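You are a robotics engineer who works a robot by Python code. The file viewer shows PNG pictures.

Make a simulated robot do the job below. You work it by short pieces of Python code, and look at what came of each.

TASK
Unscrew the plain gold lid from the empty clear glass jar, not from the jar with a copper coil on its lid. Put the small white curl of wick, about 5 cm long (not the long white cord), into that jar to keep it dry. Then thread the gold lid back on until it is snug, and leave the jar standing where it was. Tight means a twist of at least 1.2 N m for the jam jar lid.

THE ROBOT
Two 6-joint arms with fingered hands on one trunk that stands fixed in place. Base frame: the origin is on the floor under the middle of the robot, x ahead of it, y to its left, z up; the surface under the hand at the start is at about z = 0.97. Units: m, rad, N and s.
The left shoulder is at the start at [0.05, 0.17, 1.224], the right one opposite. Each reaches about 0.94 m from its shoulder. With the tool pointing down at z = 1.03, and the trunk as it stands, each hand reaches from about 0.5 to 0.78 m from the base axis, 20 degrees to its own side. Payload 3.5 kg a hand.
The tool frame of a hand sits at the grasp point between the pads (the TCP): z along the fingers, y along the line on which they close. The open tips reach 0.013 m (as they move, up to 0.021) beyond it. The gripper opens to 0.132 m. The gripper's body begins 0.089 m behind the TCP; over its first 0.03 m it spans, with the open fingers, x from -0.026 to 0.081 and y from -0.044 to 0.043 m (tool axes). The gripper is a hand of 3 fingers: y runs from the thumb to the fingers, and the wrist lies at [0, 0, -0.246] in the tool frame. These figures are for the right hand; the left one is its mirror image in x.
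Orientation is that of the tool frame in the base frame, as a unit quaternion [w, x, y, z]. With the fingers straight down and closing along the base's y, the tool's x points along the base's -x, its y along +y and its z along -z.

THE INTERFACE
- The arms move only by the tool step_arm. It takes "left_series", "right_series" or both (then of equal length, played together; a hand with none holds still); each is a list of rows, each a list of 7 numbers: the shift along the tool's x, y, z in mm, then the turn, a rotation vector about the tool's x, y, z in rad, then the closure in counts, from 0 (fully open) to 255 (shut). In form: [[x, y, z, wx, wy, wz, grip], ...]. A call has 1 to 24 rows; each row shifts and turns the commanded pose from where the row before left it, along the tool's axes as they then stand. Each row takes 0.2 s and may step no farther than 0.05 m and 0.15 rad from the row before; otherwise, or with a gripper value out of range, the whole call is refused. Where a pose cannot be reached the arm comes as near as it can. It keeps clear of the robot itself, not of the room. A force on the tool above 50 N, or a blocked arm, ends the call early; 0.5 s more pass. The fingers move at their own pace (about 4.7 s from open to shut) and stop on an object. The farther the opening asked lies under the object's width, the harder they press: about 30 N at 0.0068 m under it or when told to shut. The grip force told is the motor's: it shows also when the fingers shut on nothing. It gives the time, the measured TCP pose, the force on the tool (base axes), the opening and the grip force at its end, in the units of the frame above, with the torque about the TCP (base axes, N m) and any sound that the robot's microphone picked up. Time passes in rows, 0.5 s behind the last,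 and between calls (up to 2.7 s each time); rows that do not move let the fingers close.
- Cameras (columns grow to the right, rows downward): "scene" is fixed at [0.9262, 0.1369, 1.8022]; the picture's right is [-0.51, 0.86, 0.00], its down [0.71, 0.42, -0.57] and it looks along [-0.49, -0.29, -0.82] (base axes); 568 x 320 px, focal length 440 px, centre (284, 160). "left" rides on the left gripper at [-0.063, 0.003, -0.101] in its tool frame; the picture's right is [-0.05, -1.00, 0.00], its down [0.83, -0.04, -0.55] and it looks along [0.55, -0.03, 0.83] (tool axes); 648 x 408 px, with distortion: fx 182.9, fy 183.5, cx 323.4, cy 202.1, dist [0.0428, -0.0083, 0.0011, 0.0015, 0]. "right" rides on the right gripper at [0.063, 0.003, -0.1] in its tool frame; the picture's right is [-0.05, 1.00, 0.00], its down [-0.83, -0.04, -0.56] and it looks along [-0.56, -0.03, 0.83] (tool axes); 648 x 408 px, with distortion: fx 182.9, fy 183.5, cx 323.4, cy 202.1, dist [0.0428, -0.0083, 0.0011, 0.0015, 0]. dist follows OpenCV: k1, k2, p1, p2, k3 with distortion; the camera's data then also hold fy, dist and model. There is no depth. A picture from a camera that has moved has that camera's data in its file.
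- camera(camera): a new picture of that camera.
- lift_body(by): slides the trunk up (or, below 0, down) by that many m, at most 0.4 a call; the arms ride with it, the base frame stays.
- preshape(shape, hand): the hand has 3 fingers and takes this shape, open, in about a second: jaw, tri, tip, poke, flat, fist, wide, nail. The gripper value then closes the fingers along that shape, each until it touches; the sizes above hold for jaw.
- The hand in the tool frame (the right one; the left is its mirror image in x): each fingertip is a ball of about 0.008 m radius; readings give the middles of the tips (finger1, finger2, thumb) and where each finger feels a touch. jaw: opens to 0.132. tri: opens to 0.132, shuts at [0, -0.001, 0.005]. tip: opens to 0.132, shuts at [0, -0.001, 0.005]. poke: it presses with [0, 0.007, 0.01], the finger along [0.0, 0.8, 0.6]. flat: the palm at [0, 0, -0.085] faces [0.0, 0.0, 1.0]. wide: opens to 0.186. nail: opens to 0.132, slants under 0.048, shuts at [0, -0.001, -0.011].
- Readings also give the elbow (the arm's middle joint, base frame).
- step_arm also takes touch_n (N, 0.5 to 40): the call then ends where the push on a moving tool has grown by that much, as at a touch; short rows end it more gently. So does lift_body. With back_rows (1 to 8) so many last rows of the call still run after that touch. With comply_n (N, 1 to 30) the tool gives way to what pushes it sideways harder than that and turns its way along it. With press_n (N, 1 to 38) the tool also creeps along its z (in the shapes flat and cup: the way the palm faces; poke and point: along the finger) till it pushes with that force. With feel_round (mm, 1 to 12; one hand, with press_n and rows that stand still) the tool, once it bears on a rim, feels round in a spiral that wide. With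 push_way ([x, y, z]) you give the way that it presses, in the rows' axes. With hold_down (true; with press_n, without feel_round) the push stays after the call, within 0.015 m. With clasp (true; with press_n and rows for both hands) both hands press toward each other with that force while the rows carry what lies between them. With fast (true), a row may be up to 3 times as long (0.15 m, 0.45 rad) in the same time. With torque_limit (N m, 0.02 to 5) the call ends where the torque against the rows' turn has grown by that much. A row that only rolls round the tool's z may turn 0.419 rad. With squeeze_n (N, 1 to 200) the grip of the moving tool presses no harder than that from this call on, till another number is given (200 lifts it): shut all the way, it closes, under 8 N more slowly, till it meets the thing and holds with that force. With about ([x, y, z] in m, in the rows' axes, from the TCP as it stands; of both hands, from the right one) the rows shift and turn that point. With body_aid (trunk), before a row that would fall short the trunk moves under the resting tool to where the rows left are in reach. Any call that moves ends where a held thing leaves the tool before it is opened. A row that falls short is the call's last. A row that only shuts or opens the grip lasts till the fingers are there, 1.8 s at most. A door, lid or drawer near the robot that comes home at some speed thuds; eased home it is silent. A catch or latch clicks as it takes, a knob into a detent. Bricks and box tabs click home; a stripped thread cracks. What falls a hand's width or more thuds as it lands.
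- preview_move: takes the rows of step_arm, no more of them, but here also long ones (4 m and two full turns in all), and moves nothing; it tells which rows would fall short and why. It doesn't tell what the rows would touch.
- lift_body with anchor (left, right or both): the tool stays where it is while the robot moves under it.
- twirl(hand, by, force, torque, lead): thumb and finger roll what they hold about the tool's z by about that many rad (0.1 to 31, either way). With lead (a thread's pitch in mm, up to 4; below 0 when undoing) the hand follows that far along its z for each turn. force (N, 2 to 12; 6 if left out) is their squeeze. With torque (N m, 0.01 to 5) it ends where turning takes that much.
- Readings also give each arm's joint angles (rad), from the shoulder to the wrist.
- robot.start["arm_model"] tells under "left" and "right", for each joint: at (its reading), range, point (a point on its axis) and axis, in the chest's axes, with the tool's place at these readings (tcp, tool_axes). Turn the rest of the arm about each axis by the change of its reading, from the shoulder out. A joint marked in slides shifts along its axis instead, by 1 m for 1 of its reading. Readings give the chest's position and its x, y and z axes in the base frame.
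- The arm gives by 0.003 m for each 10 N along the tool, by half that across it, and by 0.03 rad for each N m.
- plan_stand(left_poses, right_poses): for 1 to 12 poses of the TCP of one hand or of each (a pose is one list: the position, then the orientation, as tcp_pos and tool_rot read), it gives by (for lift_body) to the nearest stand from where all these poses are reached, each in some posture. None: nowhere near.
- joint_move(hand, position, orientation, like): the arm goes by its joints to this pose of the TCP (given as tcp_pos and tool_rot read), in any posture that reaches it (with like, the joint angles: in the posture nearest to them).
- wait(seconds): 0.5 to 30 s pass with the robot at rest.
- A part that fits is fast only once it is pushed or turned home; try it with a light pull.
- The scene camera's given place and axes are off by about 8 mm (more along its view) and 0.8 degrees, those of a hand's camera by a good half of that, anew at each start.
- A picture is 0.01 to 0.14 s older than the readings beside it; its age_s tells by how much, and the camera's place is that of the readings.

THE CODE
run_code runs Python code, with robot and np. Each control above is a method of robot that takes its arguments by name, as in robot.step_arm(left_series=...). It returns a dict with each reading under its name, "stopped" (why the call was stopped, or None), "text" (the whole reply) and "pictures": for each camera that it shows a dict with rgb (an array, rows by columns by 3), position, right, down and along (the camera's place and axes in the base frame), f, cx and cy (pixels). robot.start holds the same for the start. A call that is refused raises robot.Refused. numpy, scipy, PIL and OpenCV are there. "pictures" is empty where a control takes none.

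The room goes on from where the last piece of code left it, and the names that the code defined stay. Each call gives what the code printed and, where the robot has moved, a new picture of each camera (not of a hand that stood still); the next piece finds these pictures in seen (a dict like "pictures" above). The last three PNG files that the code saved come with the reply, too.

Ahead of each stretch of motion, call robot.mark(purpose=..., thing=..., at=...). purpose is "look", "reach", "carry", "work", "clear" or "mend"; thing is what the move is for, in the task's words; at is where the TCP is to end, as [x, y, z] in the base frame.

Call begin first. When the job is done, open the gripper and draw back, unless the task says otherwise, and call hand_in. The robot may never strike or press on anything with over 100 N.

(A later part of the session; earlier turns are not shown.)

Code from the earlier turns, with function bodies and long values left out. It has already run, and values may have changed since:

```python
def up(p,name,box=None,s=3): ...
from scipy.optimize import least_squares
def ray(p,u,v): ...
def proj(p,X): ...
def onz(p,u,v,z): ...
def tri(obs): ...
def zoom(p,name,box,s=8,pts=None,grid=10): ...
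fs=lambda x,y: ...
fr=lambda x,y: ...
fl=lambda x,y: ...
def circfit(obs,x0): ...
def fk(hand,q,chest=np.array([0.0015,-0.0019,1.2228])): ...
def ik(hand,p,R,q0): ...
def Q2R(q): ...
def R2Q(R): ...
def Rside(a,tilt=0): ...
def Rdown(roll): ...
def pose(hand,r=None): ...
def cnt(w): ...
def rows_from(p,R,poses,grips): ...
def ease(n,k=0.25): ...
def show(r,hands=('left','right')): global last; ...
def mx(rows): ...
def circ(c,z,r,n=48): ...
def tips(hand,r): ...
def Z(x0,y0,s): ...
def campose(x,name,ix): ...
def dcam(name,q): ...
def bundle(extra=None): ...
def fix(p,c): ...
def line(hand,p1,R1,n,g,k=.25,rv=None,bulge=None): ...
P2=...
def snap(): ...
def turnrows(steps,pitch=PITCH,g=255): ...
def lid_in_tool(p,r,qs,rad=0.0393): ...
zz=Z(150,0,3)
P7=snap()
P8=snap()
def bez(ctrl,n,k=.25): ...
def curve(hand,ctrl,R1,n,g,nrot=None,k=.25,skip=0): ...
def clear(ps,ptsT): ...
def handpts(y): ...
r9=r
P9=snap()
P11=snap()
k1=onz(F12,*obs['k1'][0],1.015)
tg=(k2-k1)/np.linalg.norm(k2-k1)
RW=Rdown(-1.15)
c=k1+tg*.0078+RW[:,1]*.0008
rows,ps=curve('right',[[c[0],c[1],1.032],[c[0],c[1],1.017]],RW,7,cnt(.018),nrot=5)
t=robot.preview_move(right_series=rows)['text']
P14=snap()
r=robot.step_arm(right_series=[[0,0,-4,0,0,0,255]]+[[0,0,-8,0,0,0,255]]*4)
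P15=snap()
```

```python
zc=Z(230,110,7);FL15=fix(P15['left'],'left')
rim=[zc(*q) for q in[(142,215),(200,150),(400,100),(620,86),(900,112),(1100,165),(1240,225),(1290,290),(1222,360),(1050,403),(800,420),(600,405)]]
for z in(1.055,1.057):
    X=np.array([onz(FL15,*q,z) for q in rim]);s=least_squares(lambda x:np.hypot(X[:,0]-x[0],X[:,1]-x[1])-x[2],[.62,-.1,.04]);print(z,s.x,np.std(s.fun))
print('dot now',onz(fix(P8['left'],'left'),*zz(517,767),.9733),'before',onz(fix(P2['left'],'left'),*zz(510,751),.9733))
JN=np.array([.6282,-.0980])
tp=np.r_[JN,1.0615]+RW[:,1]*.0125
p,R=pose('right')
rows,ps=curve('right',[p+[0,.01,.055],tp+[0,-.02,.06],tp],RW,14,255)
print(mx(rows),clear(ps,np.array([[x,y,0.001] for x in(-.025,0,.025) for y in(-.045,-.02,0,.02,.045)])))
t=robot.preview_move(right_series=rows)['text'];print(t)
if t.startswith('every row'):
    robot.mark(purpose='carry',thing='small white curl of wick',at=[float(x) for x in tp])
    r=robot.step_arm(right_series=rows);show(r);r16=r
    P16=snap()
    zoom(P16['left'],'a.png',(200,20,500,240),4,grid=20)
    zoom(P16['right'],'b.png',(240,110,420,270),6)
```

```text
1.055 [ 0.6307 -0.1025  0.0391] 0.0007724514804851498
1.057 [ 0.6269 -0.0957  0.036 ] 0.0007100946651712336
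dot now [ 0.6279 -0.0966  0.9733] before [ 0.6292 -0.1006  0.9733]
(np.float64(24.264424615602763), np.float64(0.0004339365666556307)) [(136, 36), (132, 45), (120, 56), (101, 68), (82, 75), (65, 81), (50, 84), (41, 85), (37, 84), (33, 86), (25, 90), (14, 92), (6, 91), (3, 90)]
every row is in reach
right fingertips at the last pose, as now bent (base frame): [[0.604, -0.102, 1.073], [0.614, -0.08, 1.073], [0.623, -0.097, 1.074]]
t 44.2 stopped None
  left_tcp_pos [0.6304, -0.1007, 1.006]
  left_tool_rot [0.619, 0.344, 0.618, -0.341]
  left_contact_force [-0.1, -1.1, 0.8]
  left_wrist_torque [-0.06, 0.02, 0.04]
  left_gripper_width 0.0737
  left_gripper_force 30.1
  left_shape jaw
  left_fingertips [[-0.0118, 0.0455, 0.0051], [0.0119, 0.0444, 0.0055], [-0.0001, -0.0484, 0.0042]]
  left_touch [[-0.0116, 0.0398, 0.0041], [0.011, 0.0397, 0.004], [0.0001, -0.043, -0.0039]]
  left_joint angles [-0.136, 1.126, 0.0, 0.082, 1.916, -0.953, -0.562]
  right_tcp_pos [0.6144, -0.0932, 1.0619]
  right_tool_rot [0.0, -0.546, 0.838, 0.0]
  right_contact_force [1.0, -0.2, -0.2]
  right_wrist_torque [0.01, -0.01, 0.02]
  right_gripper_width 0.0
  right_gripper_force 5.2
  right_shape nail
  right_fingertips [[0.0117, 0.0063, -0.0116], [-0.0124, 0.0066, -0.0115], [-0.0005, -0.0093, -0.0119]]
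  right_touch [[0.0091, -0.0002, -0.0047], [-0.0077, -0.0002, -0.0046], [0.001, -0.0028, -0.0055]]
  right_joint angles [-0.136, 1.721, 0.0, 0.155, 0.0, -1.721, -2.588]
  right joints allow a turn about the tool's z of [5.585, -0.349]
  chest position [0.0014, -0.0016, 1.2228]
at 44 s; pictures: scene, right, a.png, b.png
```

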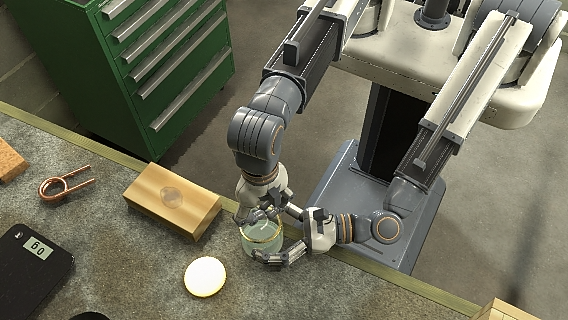

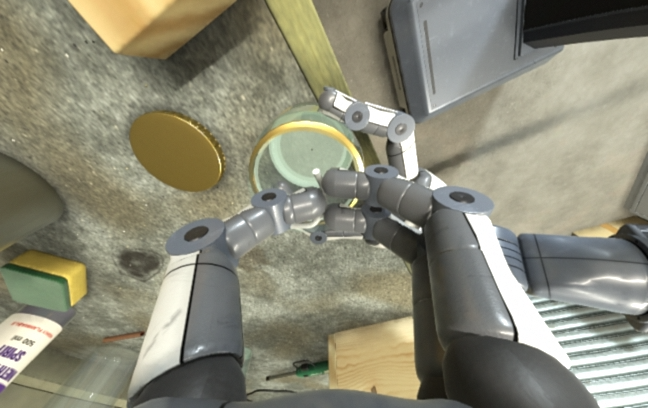

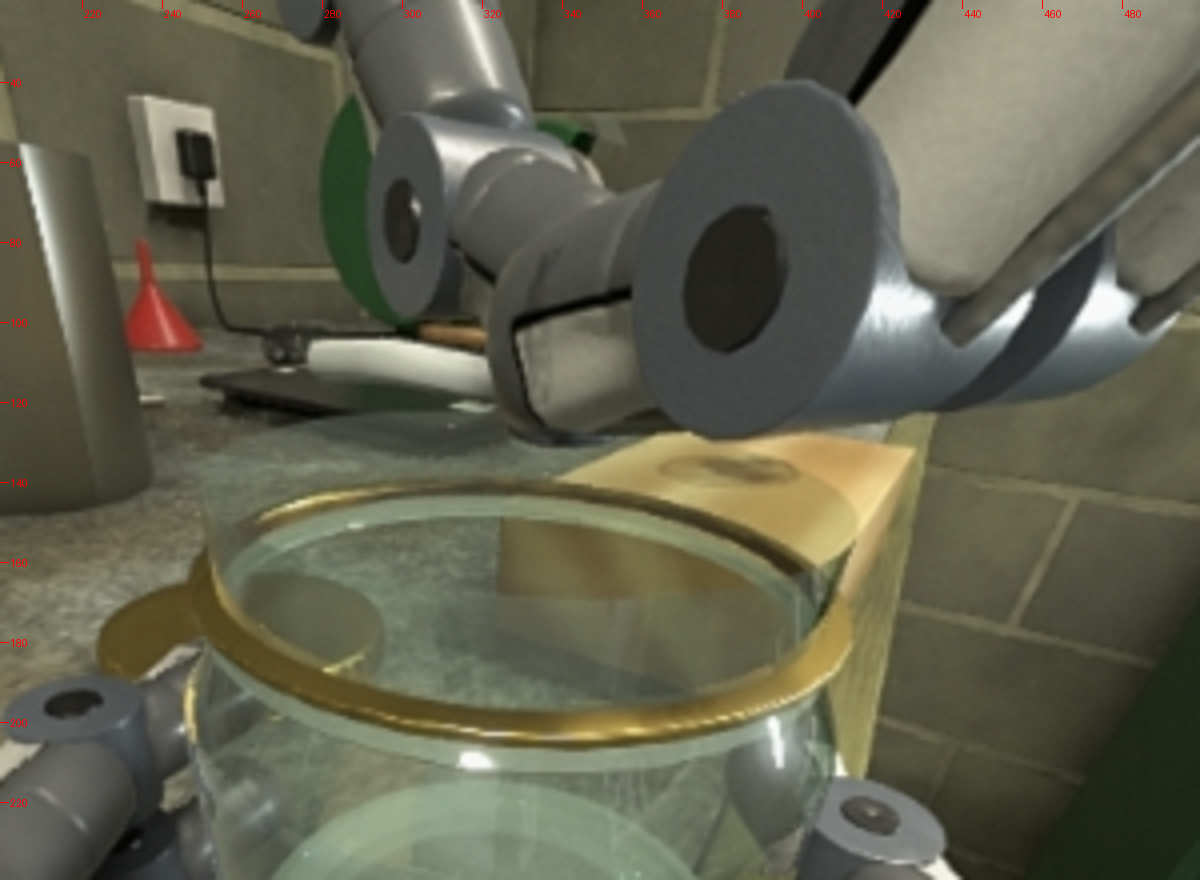

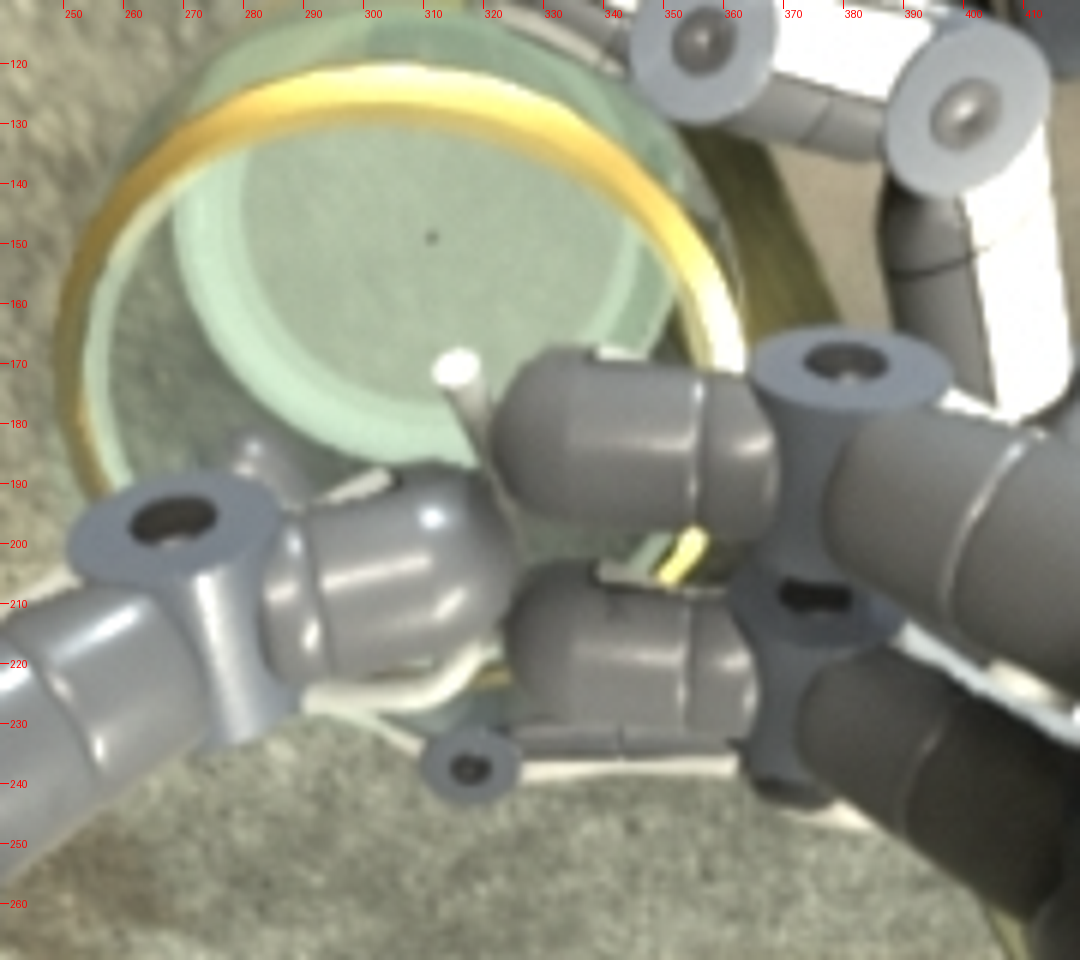

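```python
z16=Z(240,110,6);F16=fix(P16['right'],'right');FL16=fix(P16['left'],'left');zl16=Z(200,20,4)
dot=onz(F16,*z16(432,237),.9733);print('dot',dot)
ring=[z16(*q) for q in[(55,370),(85,240),(180,125),(390,62),(600,125),(710,245),(745,340)]]
X=np.array([onz(F16,*q,1.044) for q in ring]);s=least_squares(lambda x:np.hypot(X[:,0]-x[0],X[:,1]-x[1])-x[2],[.62,-.1,.04]);print('ring',s.x)
Bp,e=tri([(F16,*z16(305,698)),(FL16,*zl16(310,355))]);print('B',Bp,e)
ws=[onz(F16,*z16(457,368),1.076),onz(F16,*z16(440,690),1.066),onz(F16,*z16(305,698),1.066)]
ds=[np.linalg.norm(w[:2]-s.x[:2]) for w in ws];print(ws,ds)
if max(ds)<.028:
    robot.mark(purpose='clear',thing='small white curl of wick',at=[float(x) for x in tp])
    r=robot.step_arm(right_series=[[0,0,0,0,0,0,cnt(.022)]]);show(r,('right',));r17=r
    P17=snap()
    zoom(P17['left'],'a.png',(200,80,470,330),4,grid=20)
    zoom(P17['right'],'b.png',(240,100,420,260),6)
```

```text
dot [ 0.6281 -0.098   0.9733]
ring [ 0.6279 -0.0973  0.0402]
B [ 0.647  -0.0834  1.0677] [0.0005, 0.0005]
[array([ 0.611 , -0.1141,  1.076 ]), array([ 0.6335, -0.0768,  1.066 ]), array([ 0.6476, -0.0827,  1.066 ])] [np.float64(0.023790736426545226), np.float64(0.021263799386541195), np.float64(0.024558304174677918)]
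t 45.6 stopped None
  right_tcp_pos [0.6143, -0.0936, 1.0622]
  right_tool_rot [0.001, -0.545, 0.838, 0.001]
  right_contact_force [-0.1, 0.1, -0.7]
  right_mean force [0.09, -0.13, -0.11]
  right_wrist_torque [-0.02, 0.01, 0.01]
  right_gripper_width 0.0204
  right_gripper_force 0.0
  right_shape nail
  right_fingertips [[0.0119, 0.0196, -0.011], [-0.0117, 0.018, -0.0115], [-0.0007, -0.0203, -0.0126]]
  right_joint angles [-0.136, 1.721, 0.0, 0.155, 0.002, -1.721, -2.59]
  right joints allow a turn about the tool's z of [5.585, -0.349]
  chest position [0.0014, -0.0017, 1.2228]
at 46 s; pictures: scene, right, a.png, b.png
```

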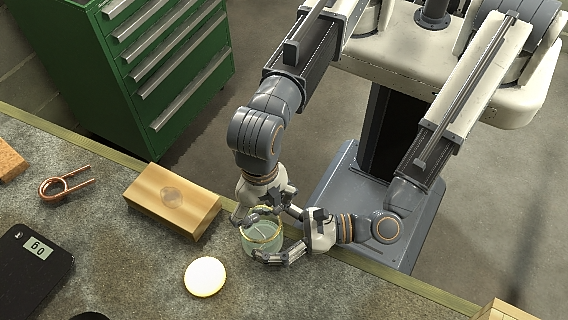

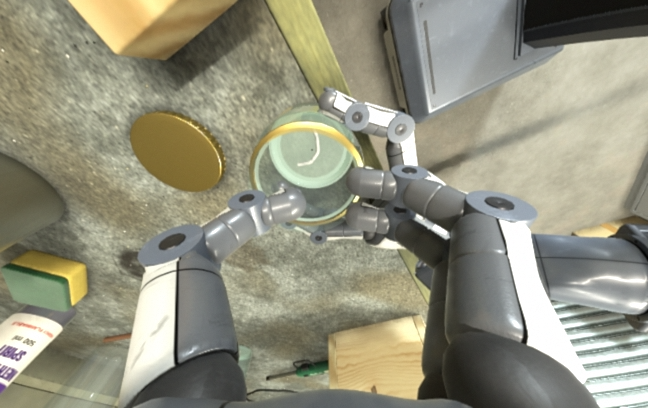

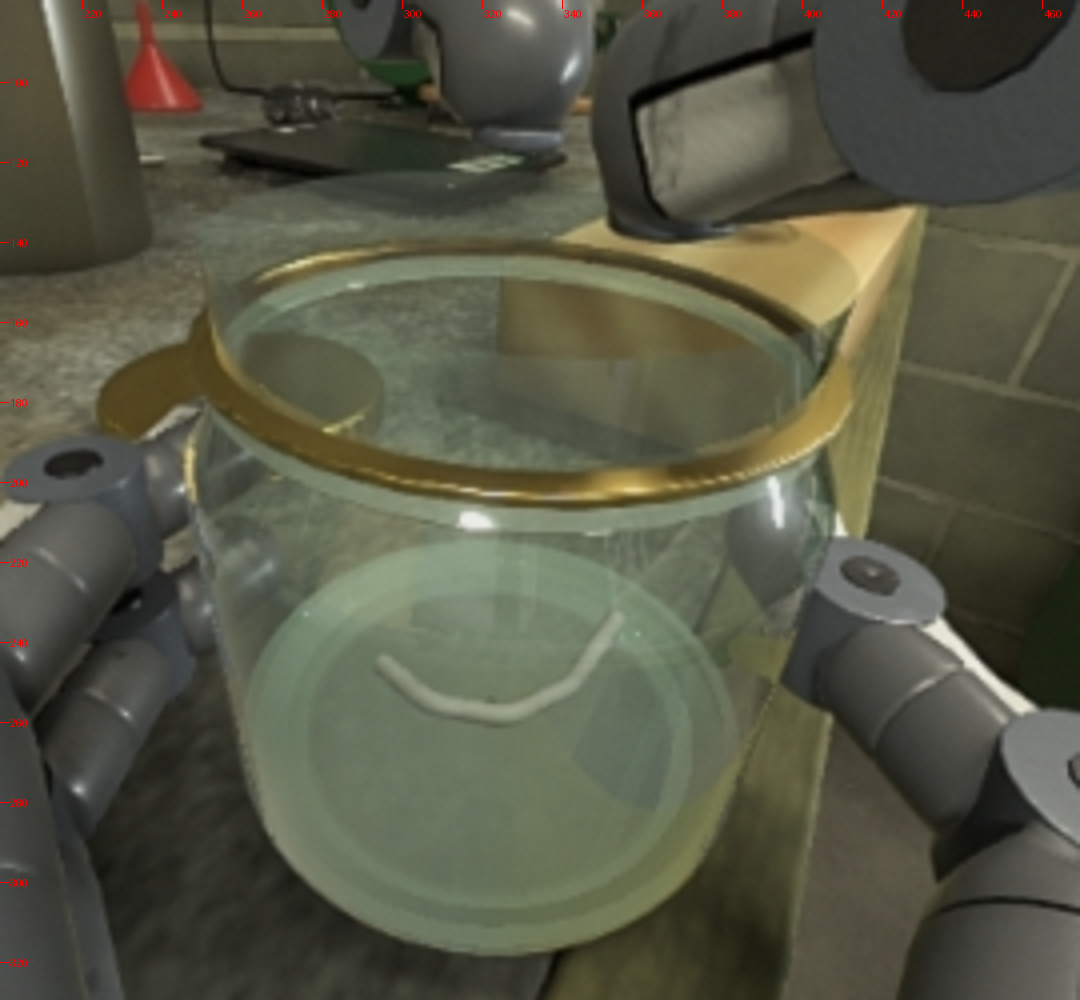

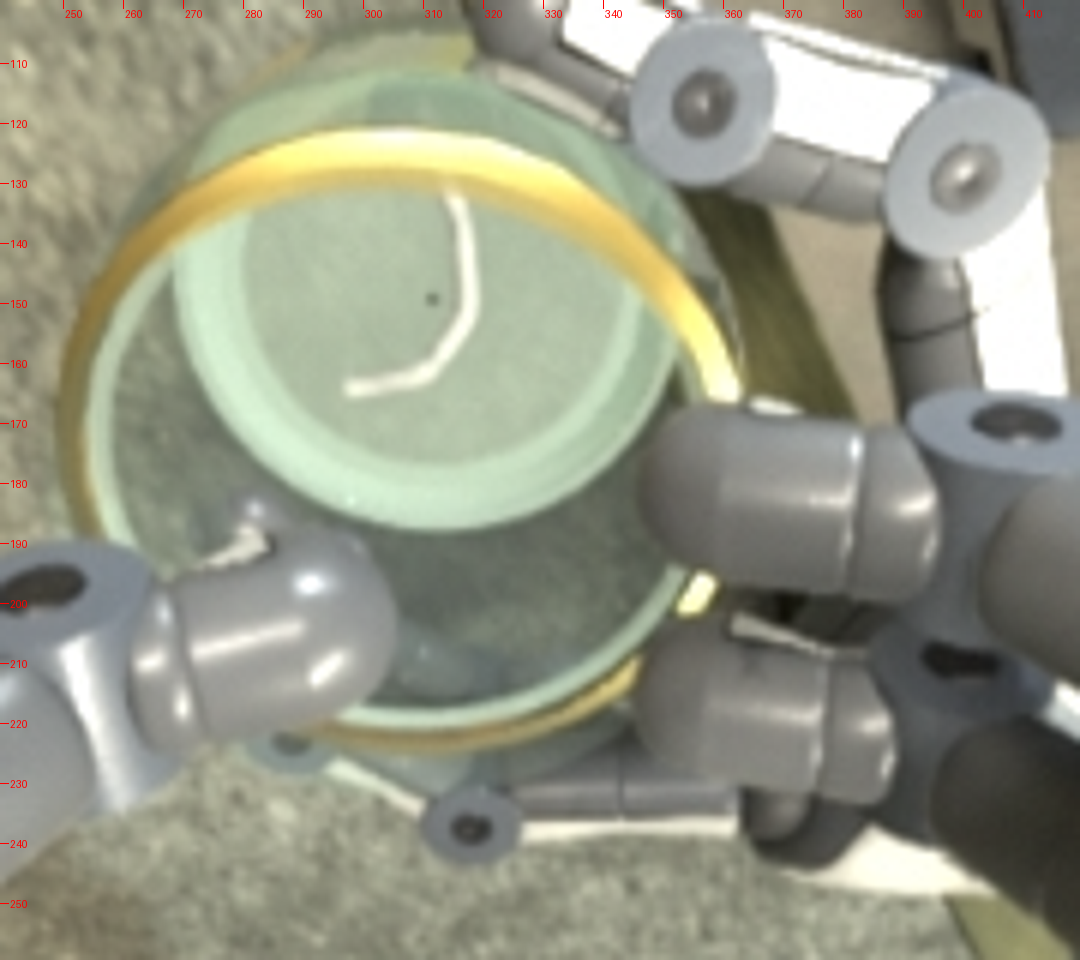

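```python
LC=np.array([.744,-.152])
m=np.r_[circ(LC,.981,.0393),circ(LC,.970,.040)]
zoom(P17['right'],'a.png',(115,95,245,205),8,proj(fix(P17['right'],'right'),m))
zoom(P11['right'],'b.png',(295,120,400,220),9,proj(fix(P11['right'],'right'),m))
zoom(P15['scene'],'c.png',(170,245,240,310),12,proj(fix(P15['scene'],'scene'),m))
```

```text
at 46 s; pictures: a.png, b.png, c.png
```

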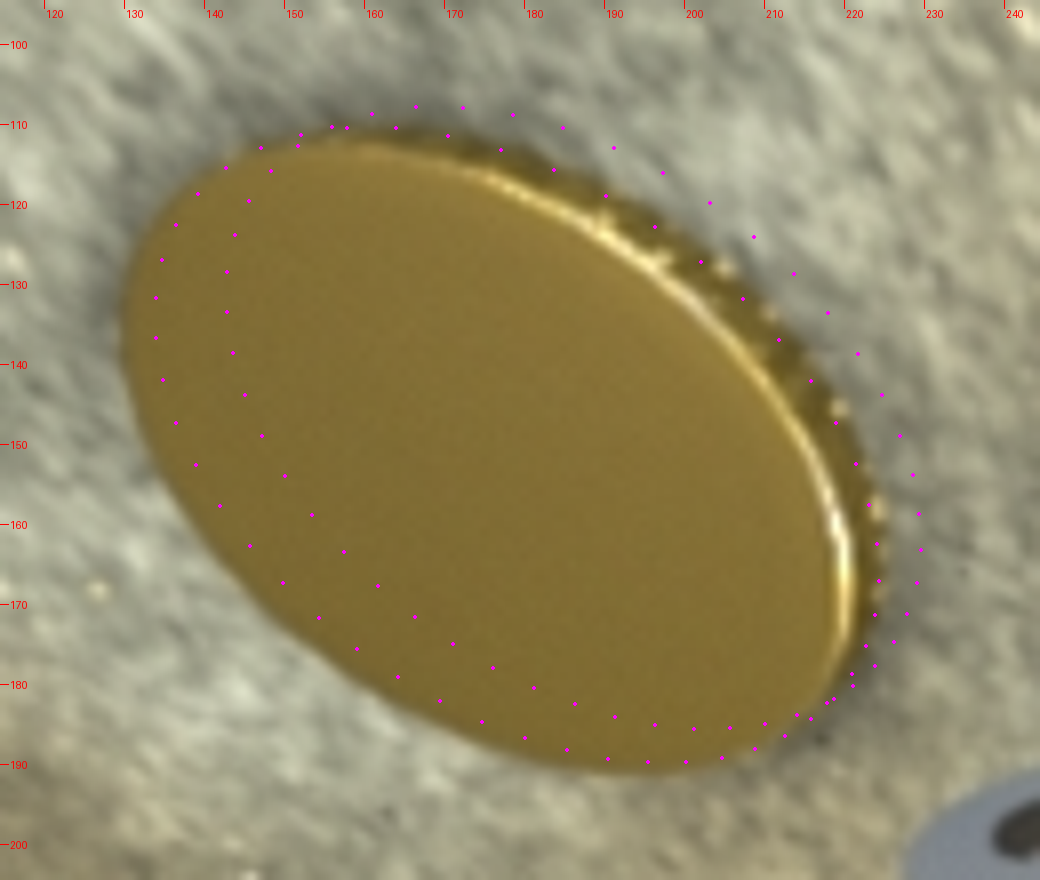

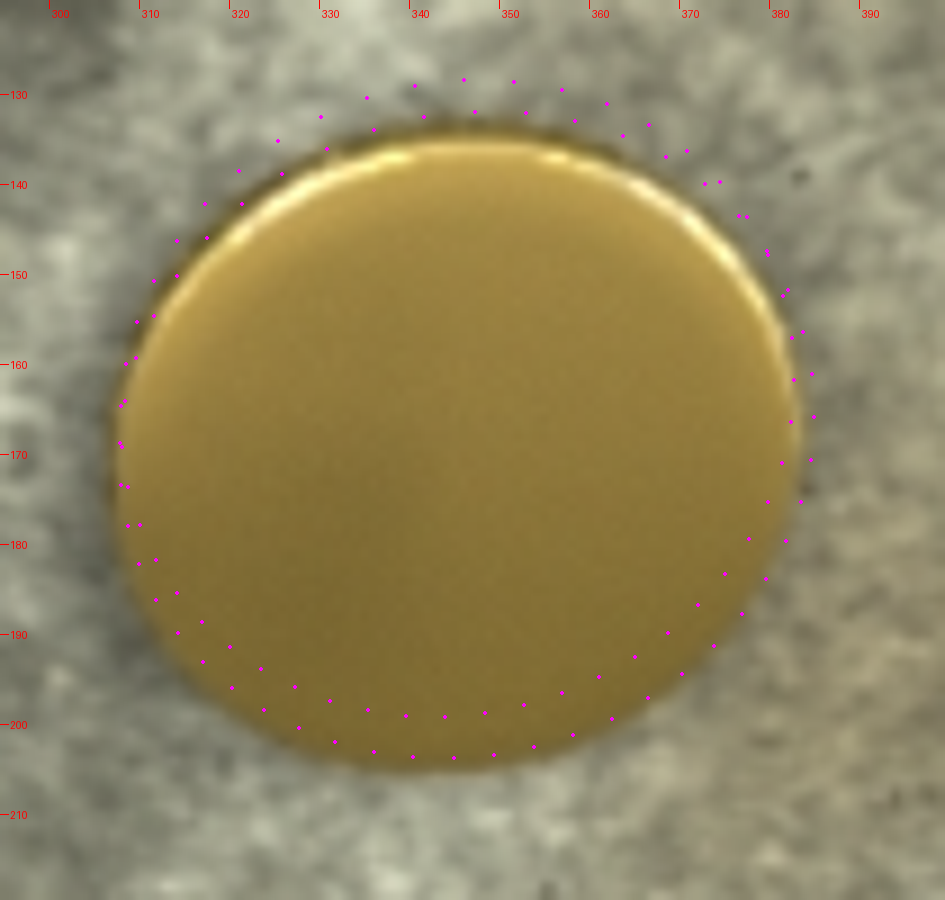

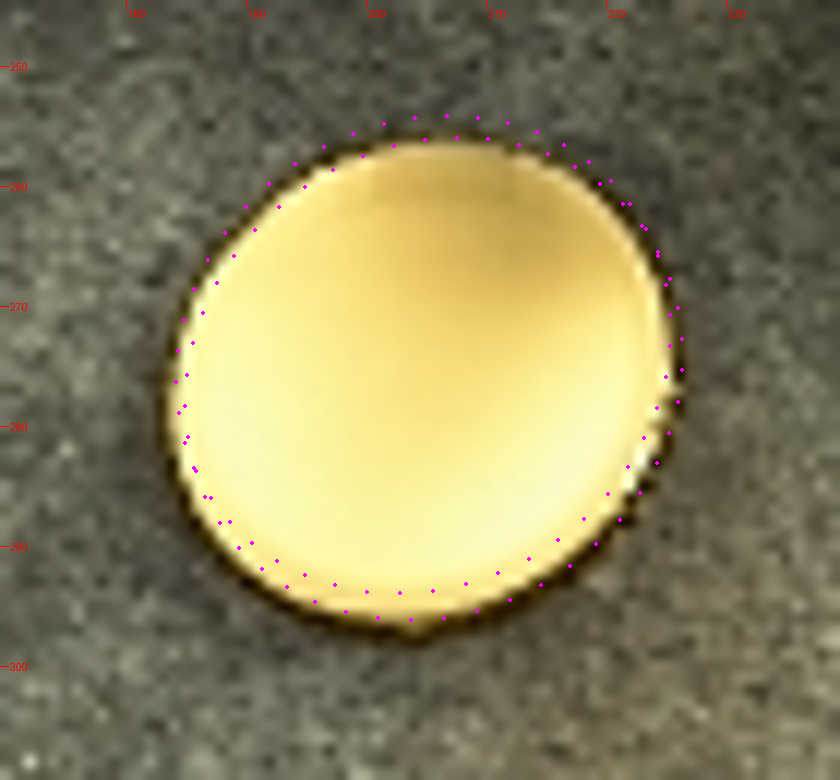

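```python
LC=np.array([.7470,-.1520]);RP=Rdown(-.25)
robot.mark(purpose='reach',thing='gold lid',at=[.747,-.151,.985])
p,R=pose('right')
rows,ps=curve('right',[p+[.01,-.005,.04],[.70,-.13,1.10],[.735,-.150,1.072]],Rdown(-.45),9,cnt(.05))
t=robot.preview_move(right_series=rows)['text'];print(mx(rows),t,clear(ps[-1:],handpts(.075)))
if t.startswith('every row'):
    r=robot.step_arm(right_series=rows,squeeze_n=200);show(r,('right',))
    r=robot.preshape(shape='jaw',hand='right');last=r
    tp=np.r_[LC,.992]+RP[:,1]*.0012
    rows,ps=curve('right',[tp+[-.003,0,.045],tp],RP,9,cnt(.097),nrot=5)
    t=robot.preview_move(right_series=rows)['text'];print(mx(rows),t,[clear([q],handpts(max(.057,.075-.0028*i)))[0] for i,q in enumerate(ps)])
    if t.startswith('every row'):
        r=robot.step_arm(right_series=rows);show(r);r18=r
        P18=snap()
        zoom(P18['right'],'b.png',(200,100,450,280),5,grid=20)
```

```text
(np.float64(22.01280102664551), np.float64(0.09737434339797534)) every row is in reach
right fingertips at the last pose, as now bent (base frame): [[0.716, -0.138, 1.083], [0.738, -0.127, 1.083], [0.744, -0.167, 1.084]] [(9, 67)]
t 47.7 stopped None
  right_tcp_pos [0.7357, -0.1504, 1.073]
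  right_tool_rot [-0.001, -0.222, 0.975, -0.001]
  right_contact_force [-0.3, 0.2, -0.1]
  right_wrist_torque [-0.01, 0.01, 0.02]
  right_gripper_width 0.0496
  right_gripper_force 0.1
  right_shape nail
  right_fingertips [[0.0126, 0.0332, -0.0103], [-0.0123, 0.0324, -0.01], [-0.0002, -0.0358, -0.0104]]
  right_joint angles [-0.03, 1.71, 0.0, 0.272, 0.0, -1.71, -1.988]
  right joints allow a turn about the tool's z of [4.887, -0.873]
  chest position [0.0016, -0.0017, 1.2228]
(np.float64(11.983287407371359), np.float64(0.0494402889945374)) every row is in reach
right fingertips at the last pose, as now bent (base frame): [[0.716, -0.083, 0.986], [0.74, -0.077, 0.986], [0.764, -0.222, 0.987]] [(12, 65), (16, 58), (22, 49), (27, 41), (31, 38), (32, 39), (33, 39), (34, 39), (34, 40)]
t 50.9 stopped None
  left_tcp_pos [0.6304, -0.1007, 1.006]
  left_tool_rot [0.619, 0.343, 0.618, -0.34]
  left_contact_force [-0.4, 0.2, -0.3]
  left_wrist_torque [-0.01, 0.02, 0.01]
  left_gripper_width 0.0737
  left_gripper_force 29.3
  left_shape jaw
  left_fingertips [[-0.0118, 0.0455, 0.0051], [0.0119, 0.0444, 0.0055], [-0.0001, -0.0484, 0.0042]]
  left_touch [[-0.0124, 0.0405, 0.0039], [0.0109, 0.0403, 0.0037], [0.0003, -0.043, -0.0039]]
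  left_joint angles [-0.136, 1.126, 0.0, 0.082, 1.916, -0.953, -0.562]
  right_tcp_pos [0.7456, -0.1496, 0.9912]
  right_tool_rot [0.0, -0.125, 0.992, 0.001]
  right_contact_force [-0.1, -0.3, 0.2]
  right_wrist_torque [0.02, 0.0, 0.01]
  right_gripper_width 0.0944
  right_gripper_force 0.1
  right_shape jaw
  right_fingertips [[0.0127, 0.0559, 0.0046], [-0.0119, 0.0573, 0.0051], [-0.0006, -0.0579, 0.0039]]
  right_joint angles [-0.028, 1.593, 0.0, 0.276, 0.002, -1.593, -1.794]
  right joints allow a turn about the tool's z of [4.712, -1.222]
  chest position [0.0016, -0.0017, 1.2228]
at 51 s; pictures: scene, right, b.png
```

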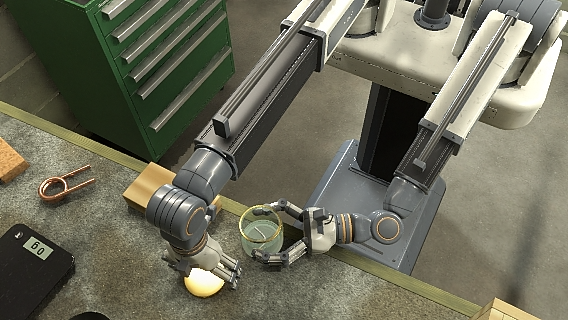

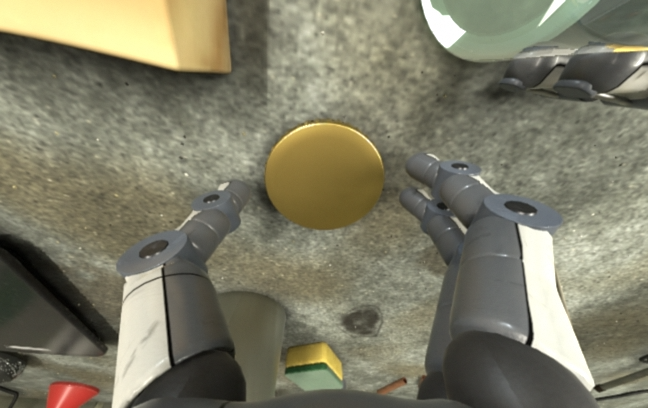

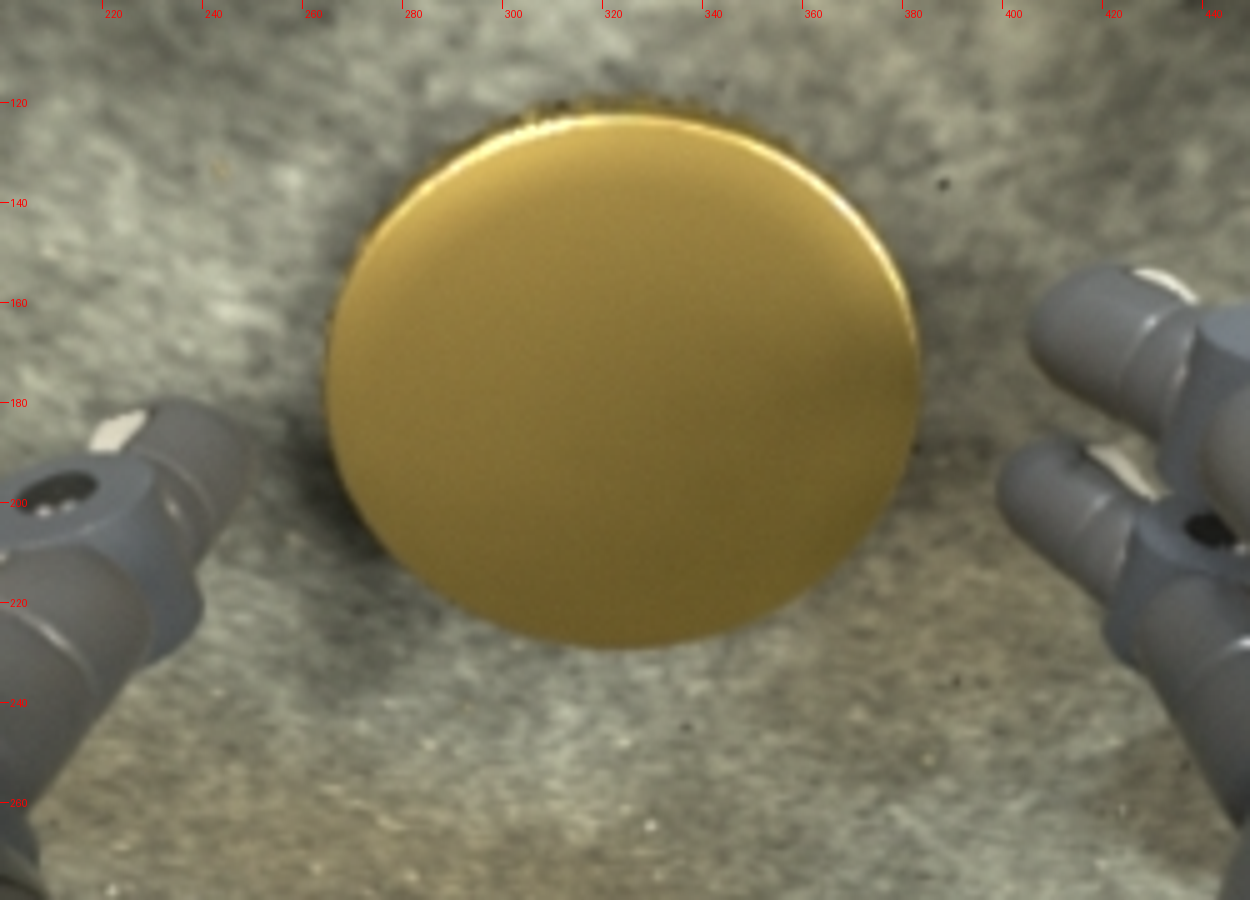

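```python
z18=Z(200,100,5)
c,e=lid_in_tool(P18['right'],r18,[z18(*q) for q in[(625,114),(327,385),(920,380),(620,650),(410,195),(840,192),(410,572),(835,570)]]);print(c,e)
print('held before',lid_in_tool(P9['right'],r9,[Z(150,50,3)(*q) for q in[(530,257),(333,420),(718,420),(525,592),(390,305),(668,305),(390,548),(668,545)]]))
dx,dy=np.clip([c[0]*1000+1,c[1]*1000+1.3],-2.5,2.5)
g=cnt(.086)
r=robot.step_arm(right_series=[[dx/2,dy/2,2,0,0,0,g]]*2+[[0,0,1,0,0,0,g]]*7,touch_n=2.5);show(r,('right',))
r=robot.step_arm(right_series=[[0,0,0,0,0,0,255]]*4,press_n=2,squeeze_n=15);show(r,('right',));r19=r
P19=snap()
zoom(P19['right'],'b.png',(200,100,450,280),5,grid=20)
```

```text
[-0.0017 -0.0018  0.0107] 0.00019430185463902418
held before (array([-0.0049, -0.0018, -0.0038]), np.float64(0.0005556390379265876))
t 53.0 stopped stopped in row 8 (right hand): the force on the tool changed by as much as was asked; the commanded pose now lies on the row's line, as far along as the tool got
  right_tcp_pos [0.7471, -0.1513, 0.9846]
  right_tool_rot [0.0, -0.125, 0.992, 0.002]
  right_contact_force [0.0, -0.7, 0.0]
  right_wrist_torque [-0.01, 0.0, 0.01]
  right_gripper_width 0.0874
  right_gripper_force 0.1
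  right_shape jaw
  right_fingertips [[0.012, 0.051, 0.0046], [-0.0126, 0.0519, 0.0056], [-0.0001, -0.0514, 0.004]]
  right_joint angles [-0.026, 1.583, 0.0, 0.276, 0.002, -1.583, -1.796]
  right joints allow a turn about the tool's z of [4.712, -1.222]
  chest position [0.0016, -0.0017, 1.2228]
  stopped in row 8 (right hand) the force on the tool changed by as much as was asked; the commanded pose now lies on the row's line, as far along as the tool got
t 54.8 stopped None
  right_tcp_pos [0.7469, -0.151, 0.9846]
  right_tool_rot [0.0, -0.125, 0.992, 0.002]
  right_contact_force [0.2, 0.7, 0.4]
  right_mean force [-0.02, 0.11, 2.15]
  right_wrist_torque [0.04, -0.01, -0.01]
  right_gripper_width 0.0723
  right_gripper_force 15.3
  right_shape jaw
  right_fingertips [[0.0124, 0.0433, 0.0049], [-0.012, 0.0443, 0.0052], [0.0004, -0.0456, 0.0047]]
  right_touch [[0.0102, 0.0381, 0.0058], [-0.0101, 0.0393, 0.006], [-0.0008, -0.0393, 0.0041]]
  right_joint angles [-0.026, 1.583, 0.0, 0.276, 0.003, -1.583, -1.796]
  right joints allow a turn about the tool's z of [4.712, -1.222]
  chest position [0.0015, -0.0016, 1.2228]
at 55 s; pictures: scene, right, b.png
```

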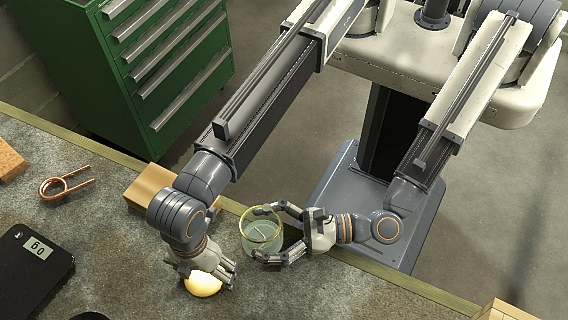

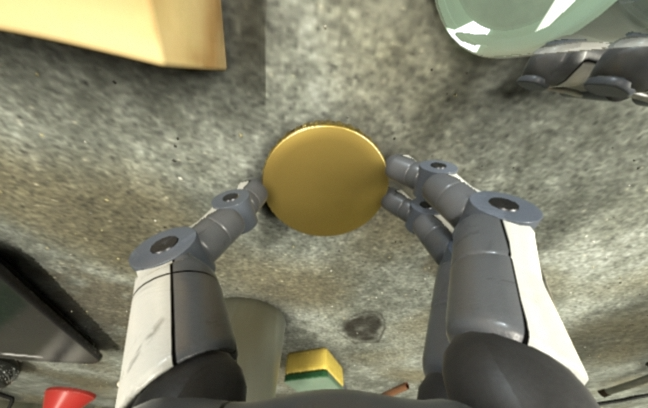

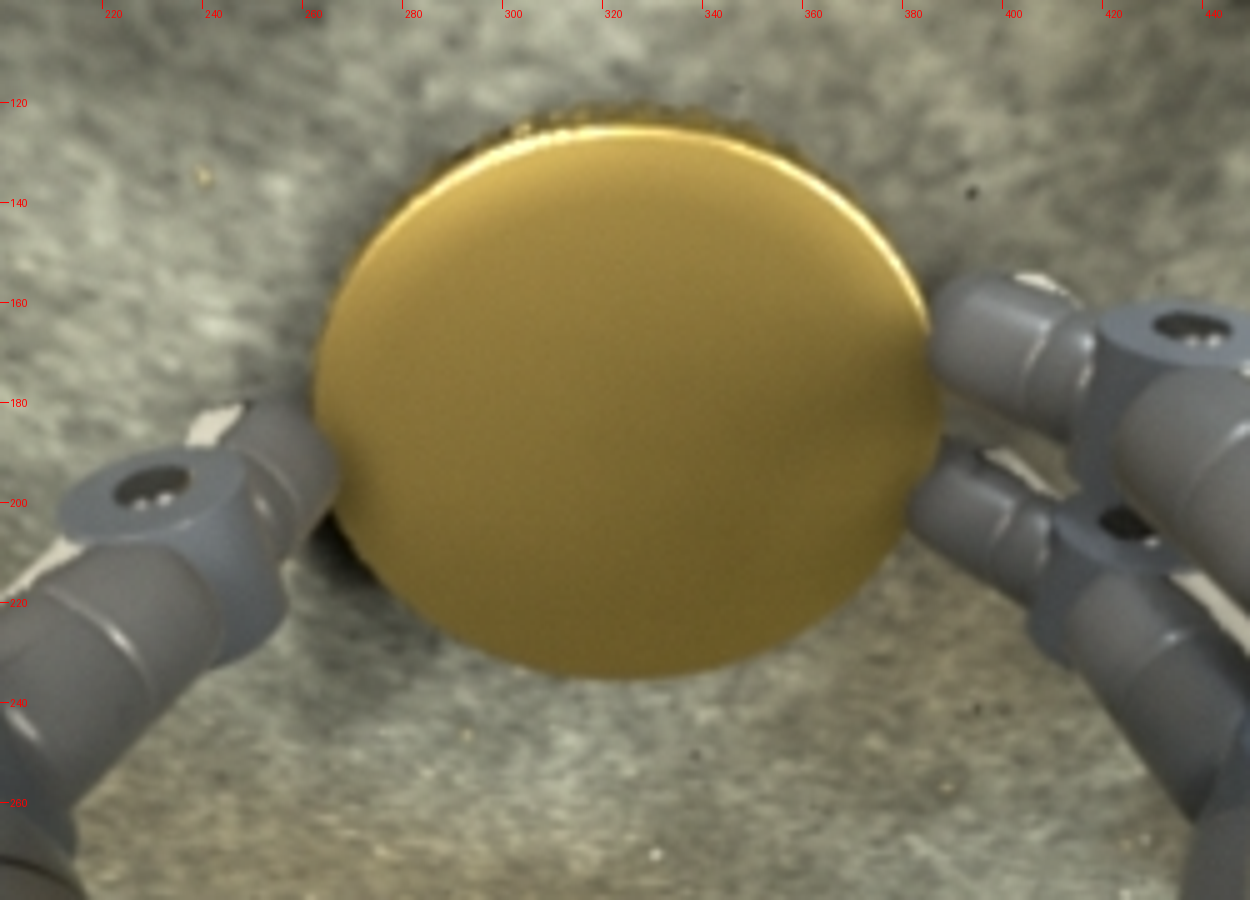

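```python
cl,e=lid_in_tool(P19['right'],r19,[z18(*q) for q in[(628,125),(314,395),(941,405),(625,681),(400,212),(850,203),(410,607),(840,607)]]);print(cl,e)
JN=np.array([.6281,-.0977]);RT=Rdown(-1.46)
tp=np.r_[JN,1.078]-RT@np.r_[cl[:2],0]
p,R=pose('right')
rows,ps=curve('right',[p+[-.004,0,.09],p+[-.012,0,.16],tp+[.005,0,.05],tp],RT,18,255,skip=4,nrot=12)
t=robot.preview_move(right_series=rows)['text'];print(mx(rows),t,clear(ps,np.r_[handpts(.045),circ(cl,.015,.04)]))
if t.startswith('every row'):
    robot.mark(purpose='carry',thing='gold lid',at=[float(tp[0]),float(tp[1]),1.066])
    r=robot.step_arm(right_series=rows);show(r);r20=r
    P20=snap()
    t_,R_=pose('right');cw=t_+R_@cl
    m=np.r_[circ(JN,cw[2],.0393),circ(JN,cw[2]-.0102,.040),circ(JN,1.044,.040)]
    zoom(P20['left'],'a.png',(200,40,460,230),5,proj(fix(P20['left'],'left'),m),grid=20)
    zoom(P20['right'],'b.png',(200,90,450,270),5,proj(fix(P20['right'],'right'),m),grid=20)
```

```text
[-0.0011 -0.0022  0.0042] 0.00011419592042618454
(np.float64(18.008589611206073), np.float64(0.12510113138623793)) every row is in reach
right fingertips at the last pose, as now bent (base frame): [[0.582, -0.106, 1.071], [0.583, -0.082, 1.071], [0.671, -0.104, 1.072]] [(35, 37), (35, 37), (34, 37), (33, 36), (30, 36), (26, 42), (18, 54), (20, 67), (29, 79), (37, 90), (42, 98), (43, 102), (39, 103), (31, 101), (21, 97), (13, 93), (7, 90), (5, 88)]
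t 58.8 stopped None
  left_tcp_pos [0.6304, -0.1007, 1.006]
  left_tool_rot [0.619, 0.343, 0.619, -0.341]
  left_contact_force [0.1, 0.1, 0.0]
  left_wrist_torque [-0.02, 0.02, 0.01]
  left_gripper_width 0.0737
  left_gripper_force 30.4
  left_shape jaw
  left_fingertips [[-0.0118, 0.0455, 0.0051], [0.0119, 0.0444, 0.0055], [-0.0001, -0.0484, 0.0042]]
  left_touch [[-0.0118, 0.0403, 0.004], [0.0108, 0.0401, 0.0041], [-0.0005, -0.043, -0.0044]]
  left_joint angles [-0.136, 1.126, 0.0, 0.082, 1.916, -0.953, -0.562]
  right_tcp_pos [0.6256, -0.0993, 1.076]
  right_tool_rot [-0.002, -0.667, 0.745, -0.001]
  right_contact_force [-0.4, -0.3, 0.5]
  right_wrist_torque [-0.03, 0.03, 0.0]
  right_gripper_width 0.0723
  right_gripper_force 14.7
  right_shape jaw
  right_fingertips [[0.0124, 0.0433, 0.0049], [-0.012, 0.0443, 0.0052], [0.0004, -0.0456, 0.0047]]
  right_touch [[0.0098, 0.0381, 0.0066], [-0.0098, 0.0387, 0.0054], [-0.0004, -0.0401, 0.0034]]
  right_joint angles [-0.126, 1.742, 0.0, 0.168, -0.005, -1.742, -2.908]
  right joints allow a turn about the tool's z of [5.76, 0.0]
  chest position [0.0015, -0.0017, 1.2228]
at 59 s; pictures: scene, right, a.png, b.png
```

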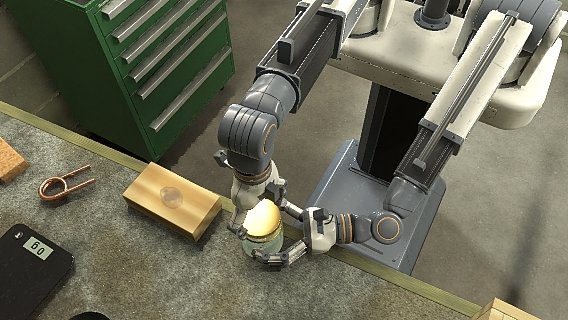

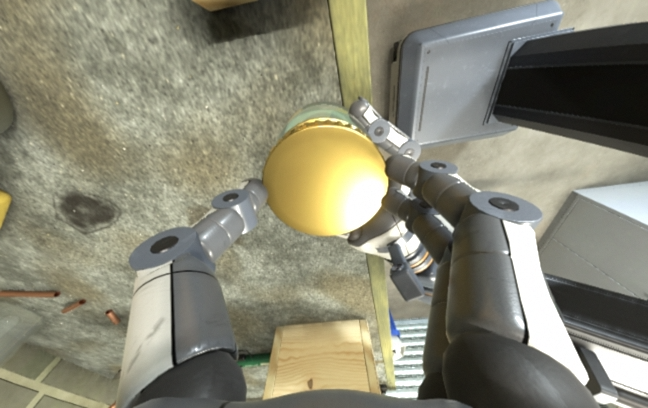

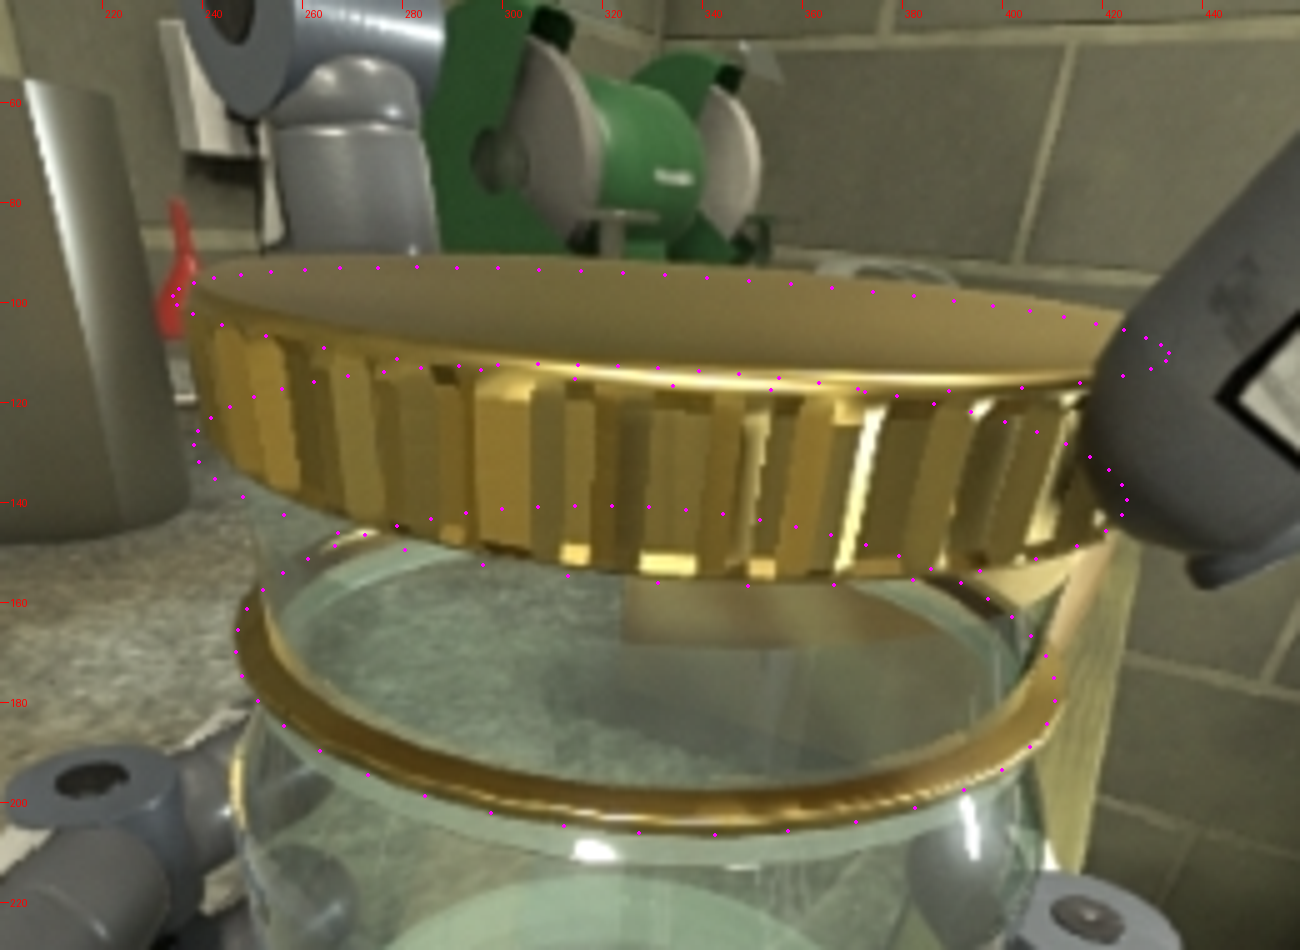

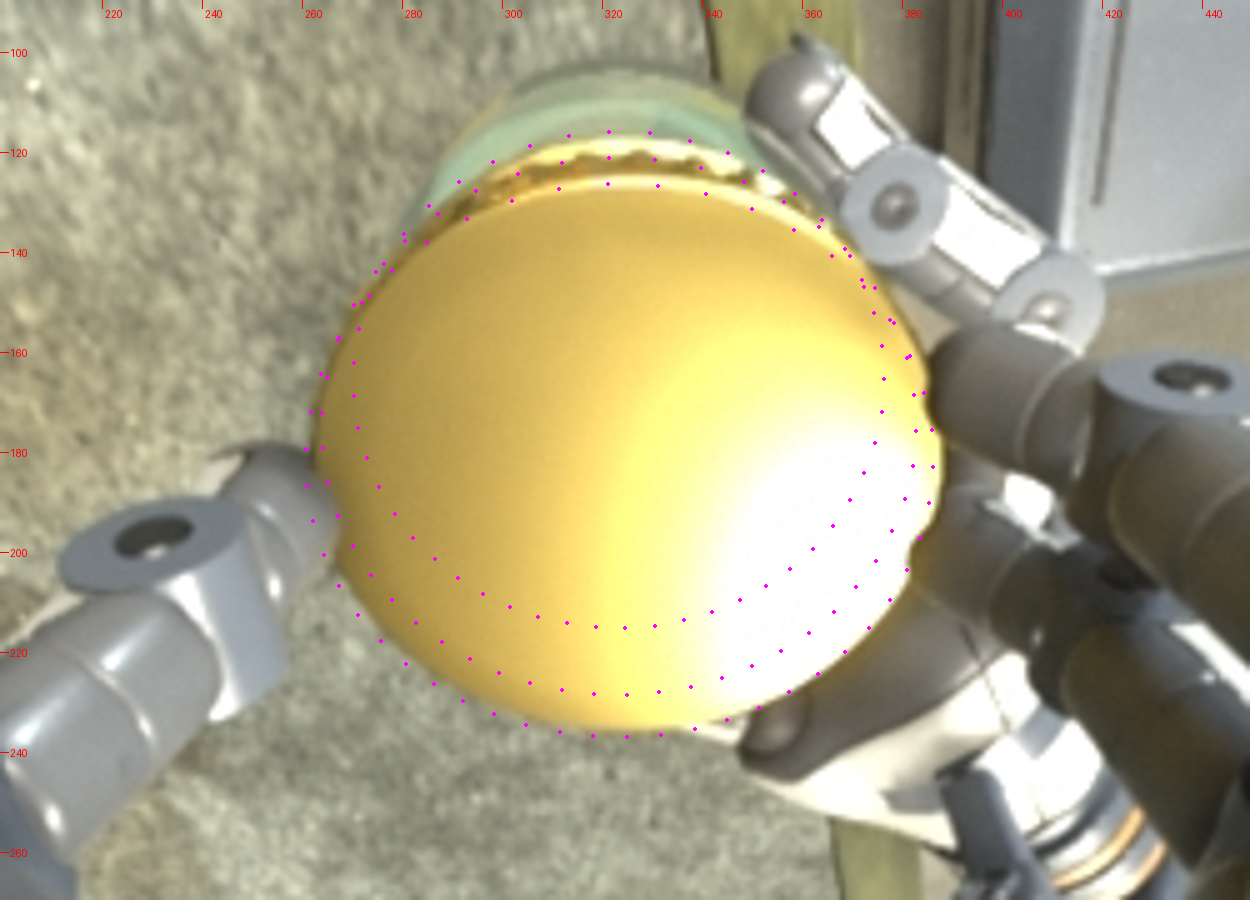

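```python
p,R=pose('right');d=R.T@np.array([1.0,1.2,0])
r=robot.step_arm(right_series=[[d[0],d[1],1,0,0,0,255]]+[[0,0,2,0,0,0,255]]*3+[[0,0,1.2,0,0,0,255]]*8,touch_n=4);show(r);r21=r
P21=snap()
t_,R_=pose('right');cw=t_+R_@cl;print(cw)
m=np.r_[circ(JN,1.0587,.0393),circ(JN,1.0487,.040),circ(JN,1.044,.040)]
zoom(P21['left'],'a.png',(200,60,460,230),5,proj(fix(P21['left'],'left'),m),grid=20)
zoom(P7['left'],'b.png',(200,60,460,230),5,proj(fix(P21['left'],'left'),m),grid=20)
zoom(P21['right'],'c.png',(200,90,450,270),4,grid=20)
```

```text
t 61.7 stopped stopped in row 12 (right hand): the force on the tool changed by as much as was asked; the commanded pose now lies on the row's line, as far along as the tool got
  left_tcp_pos [0.6304, -0.1007, 1.006]
  left_tool_rot [0.619, 0.344, 0.618, -0.341]
  left_contact_force [0.2, 0.0, -1.1]
  left_wrist_torque [-0.04, -0.02, -0.01]
  left_gripper_width 0.0737
  left_gripper_force 29.5
  left_shape jaw
  left_fingertips [[-0.0118, 0.0455, 0.0051], [0.0119, 0.0444, 0.0055], [-0.0001, -0.0484, 0.0042]]
  left_touch [[-0.0124, 0.0399, 0.0047], [0.0108, 0.0397, 0.0041], [0.0001, -0.0432, -0.0038]]
  left_joint angles [-0.136, 1.126, 0.0, 0.082, 1.916, -0.953, -0.562]
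  right_tcp_pos [0.6259, -0.0982, 1.0643]
  right_tool_rot [-0.002, -0.667, 0.745, 0.0]
  right_contact_force [-0.4, 1.3, 1.1]
  right_wrist_torque [0.03, 0.07, -0.02]
  right_gripper_width 0.0723
  right_gripper_force 15.3
  right_shape jaw
  right_fingertips [[0.0124, 0.0433, 0.0049], [-0.012, 0.0443, 0.0052], [0.0004, -0.0456, 0.0047]]
  right_touch [[0.0102, 0.0379, 0.0076], [-0.0101, 0.0389, 0.0054], [-0.0013, -0.04, 0.0037]]
  right_joint angles [-0.126, 1.721, 0.0, 0.168, -0.003, -1.724, -2.906]
  right joints allow a turn about the tool's z of [5.76, 0.0]
  chest position [0.0014, -0.0015, 1.2228]
  stopped in row 12 (right hand) the force on the tool changed by as much as was asked; the commanded pose now lies on the row's line, as far along as the tool got
[ 0.6282 -0.0973  1.0601]
at 62 s; pictures: scene, right, left, a.png, b.png, c.png
```

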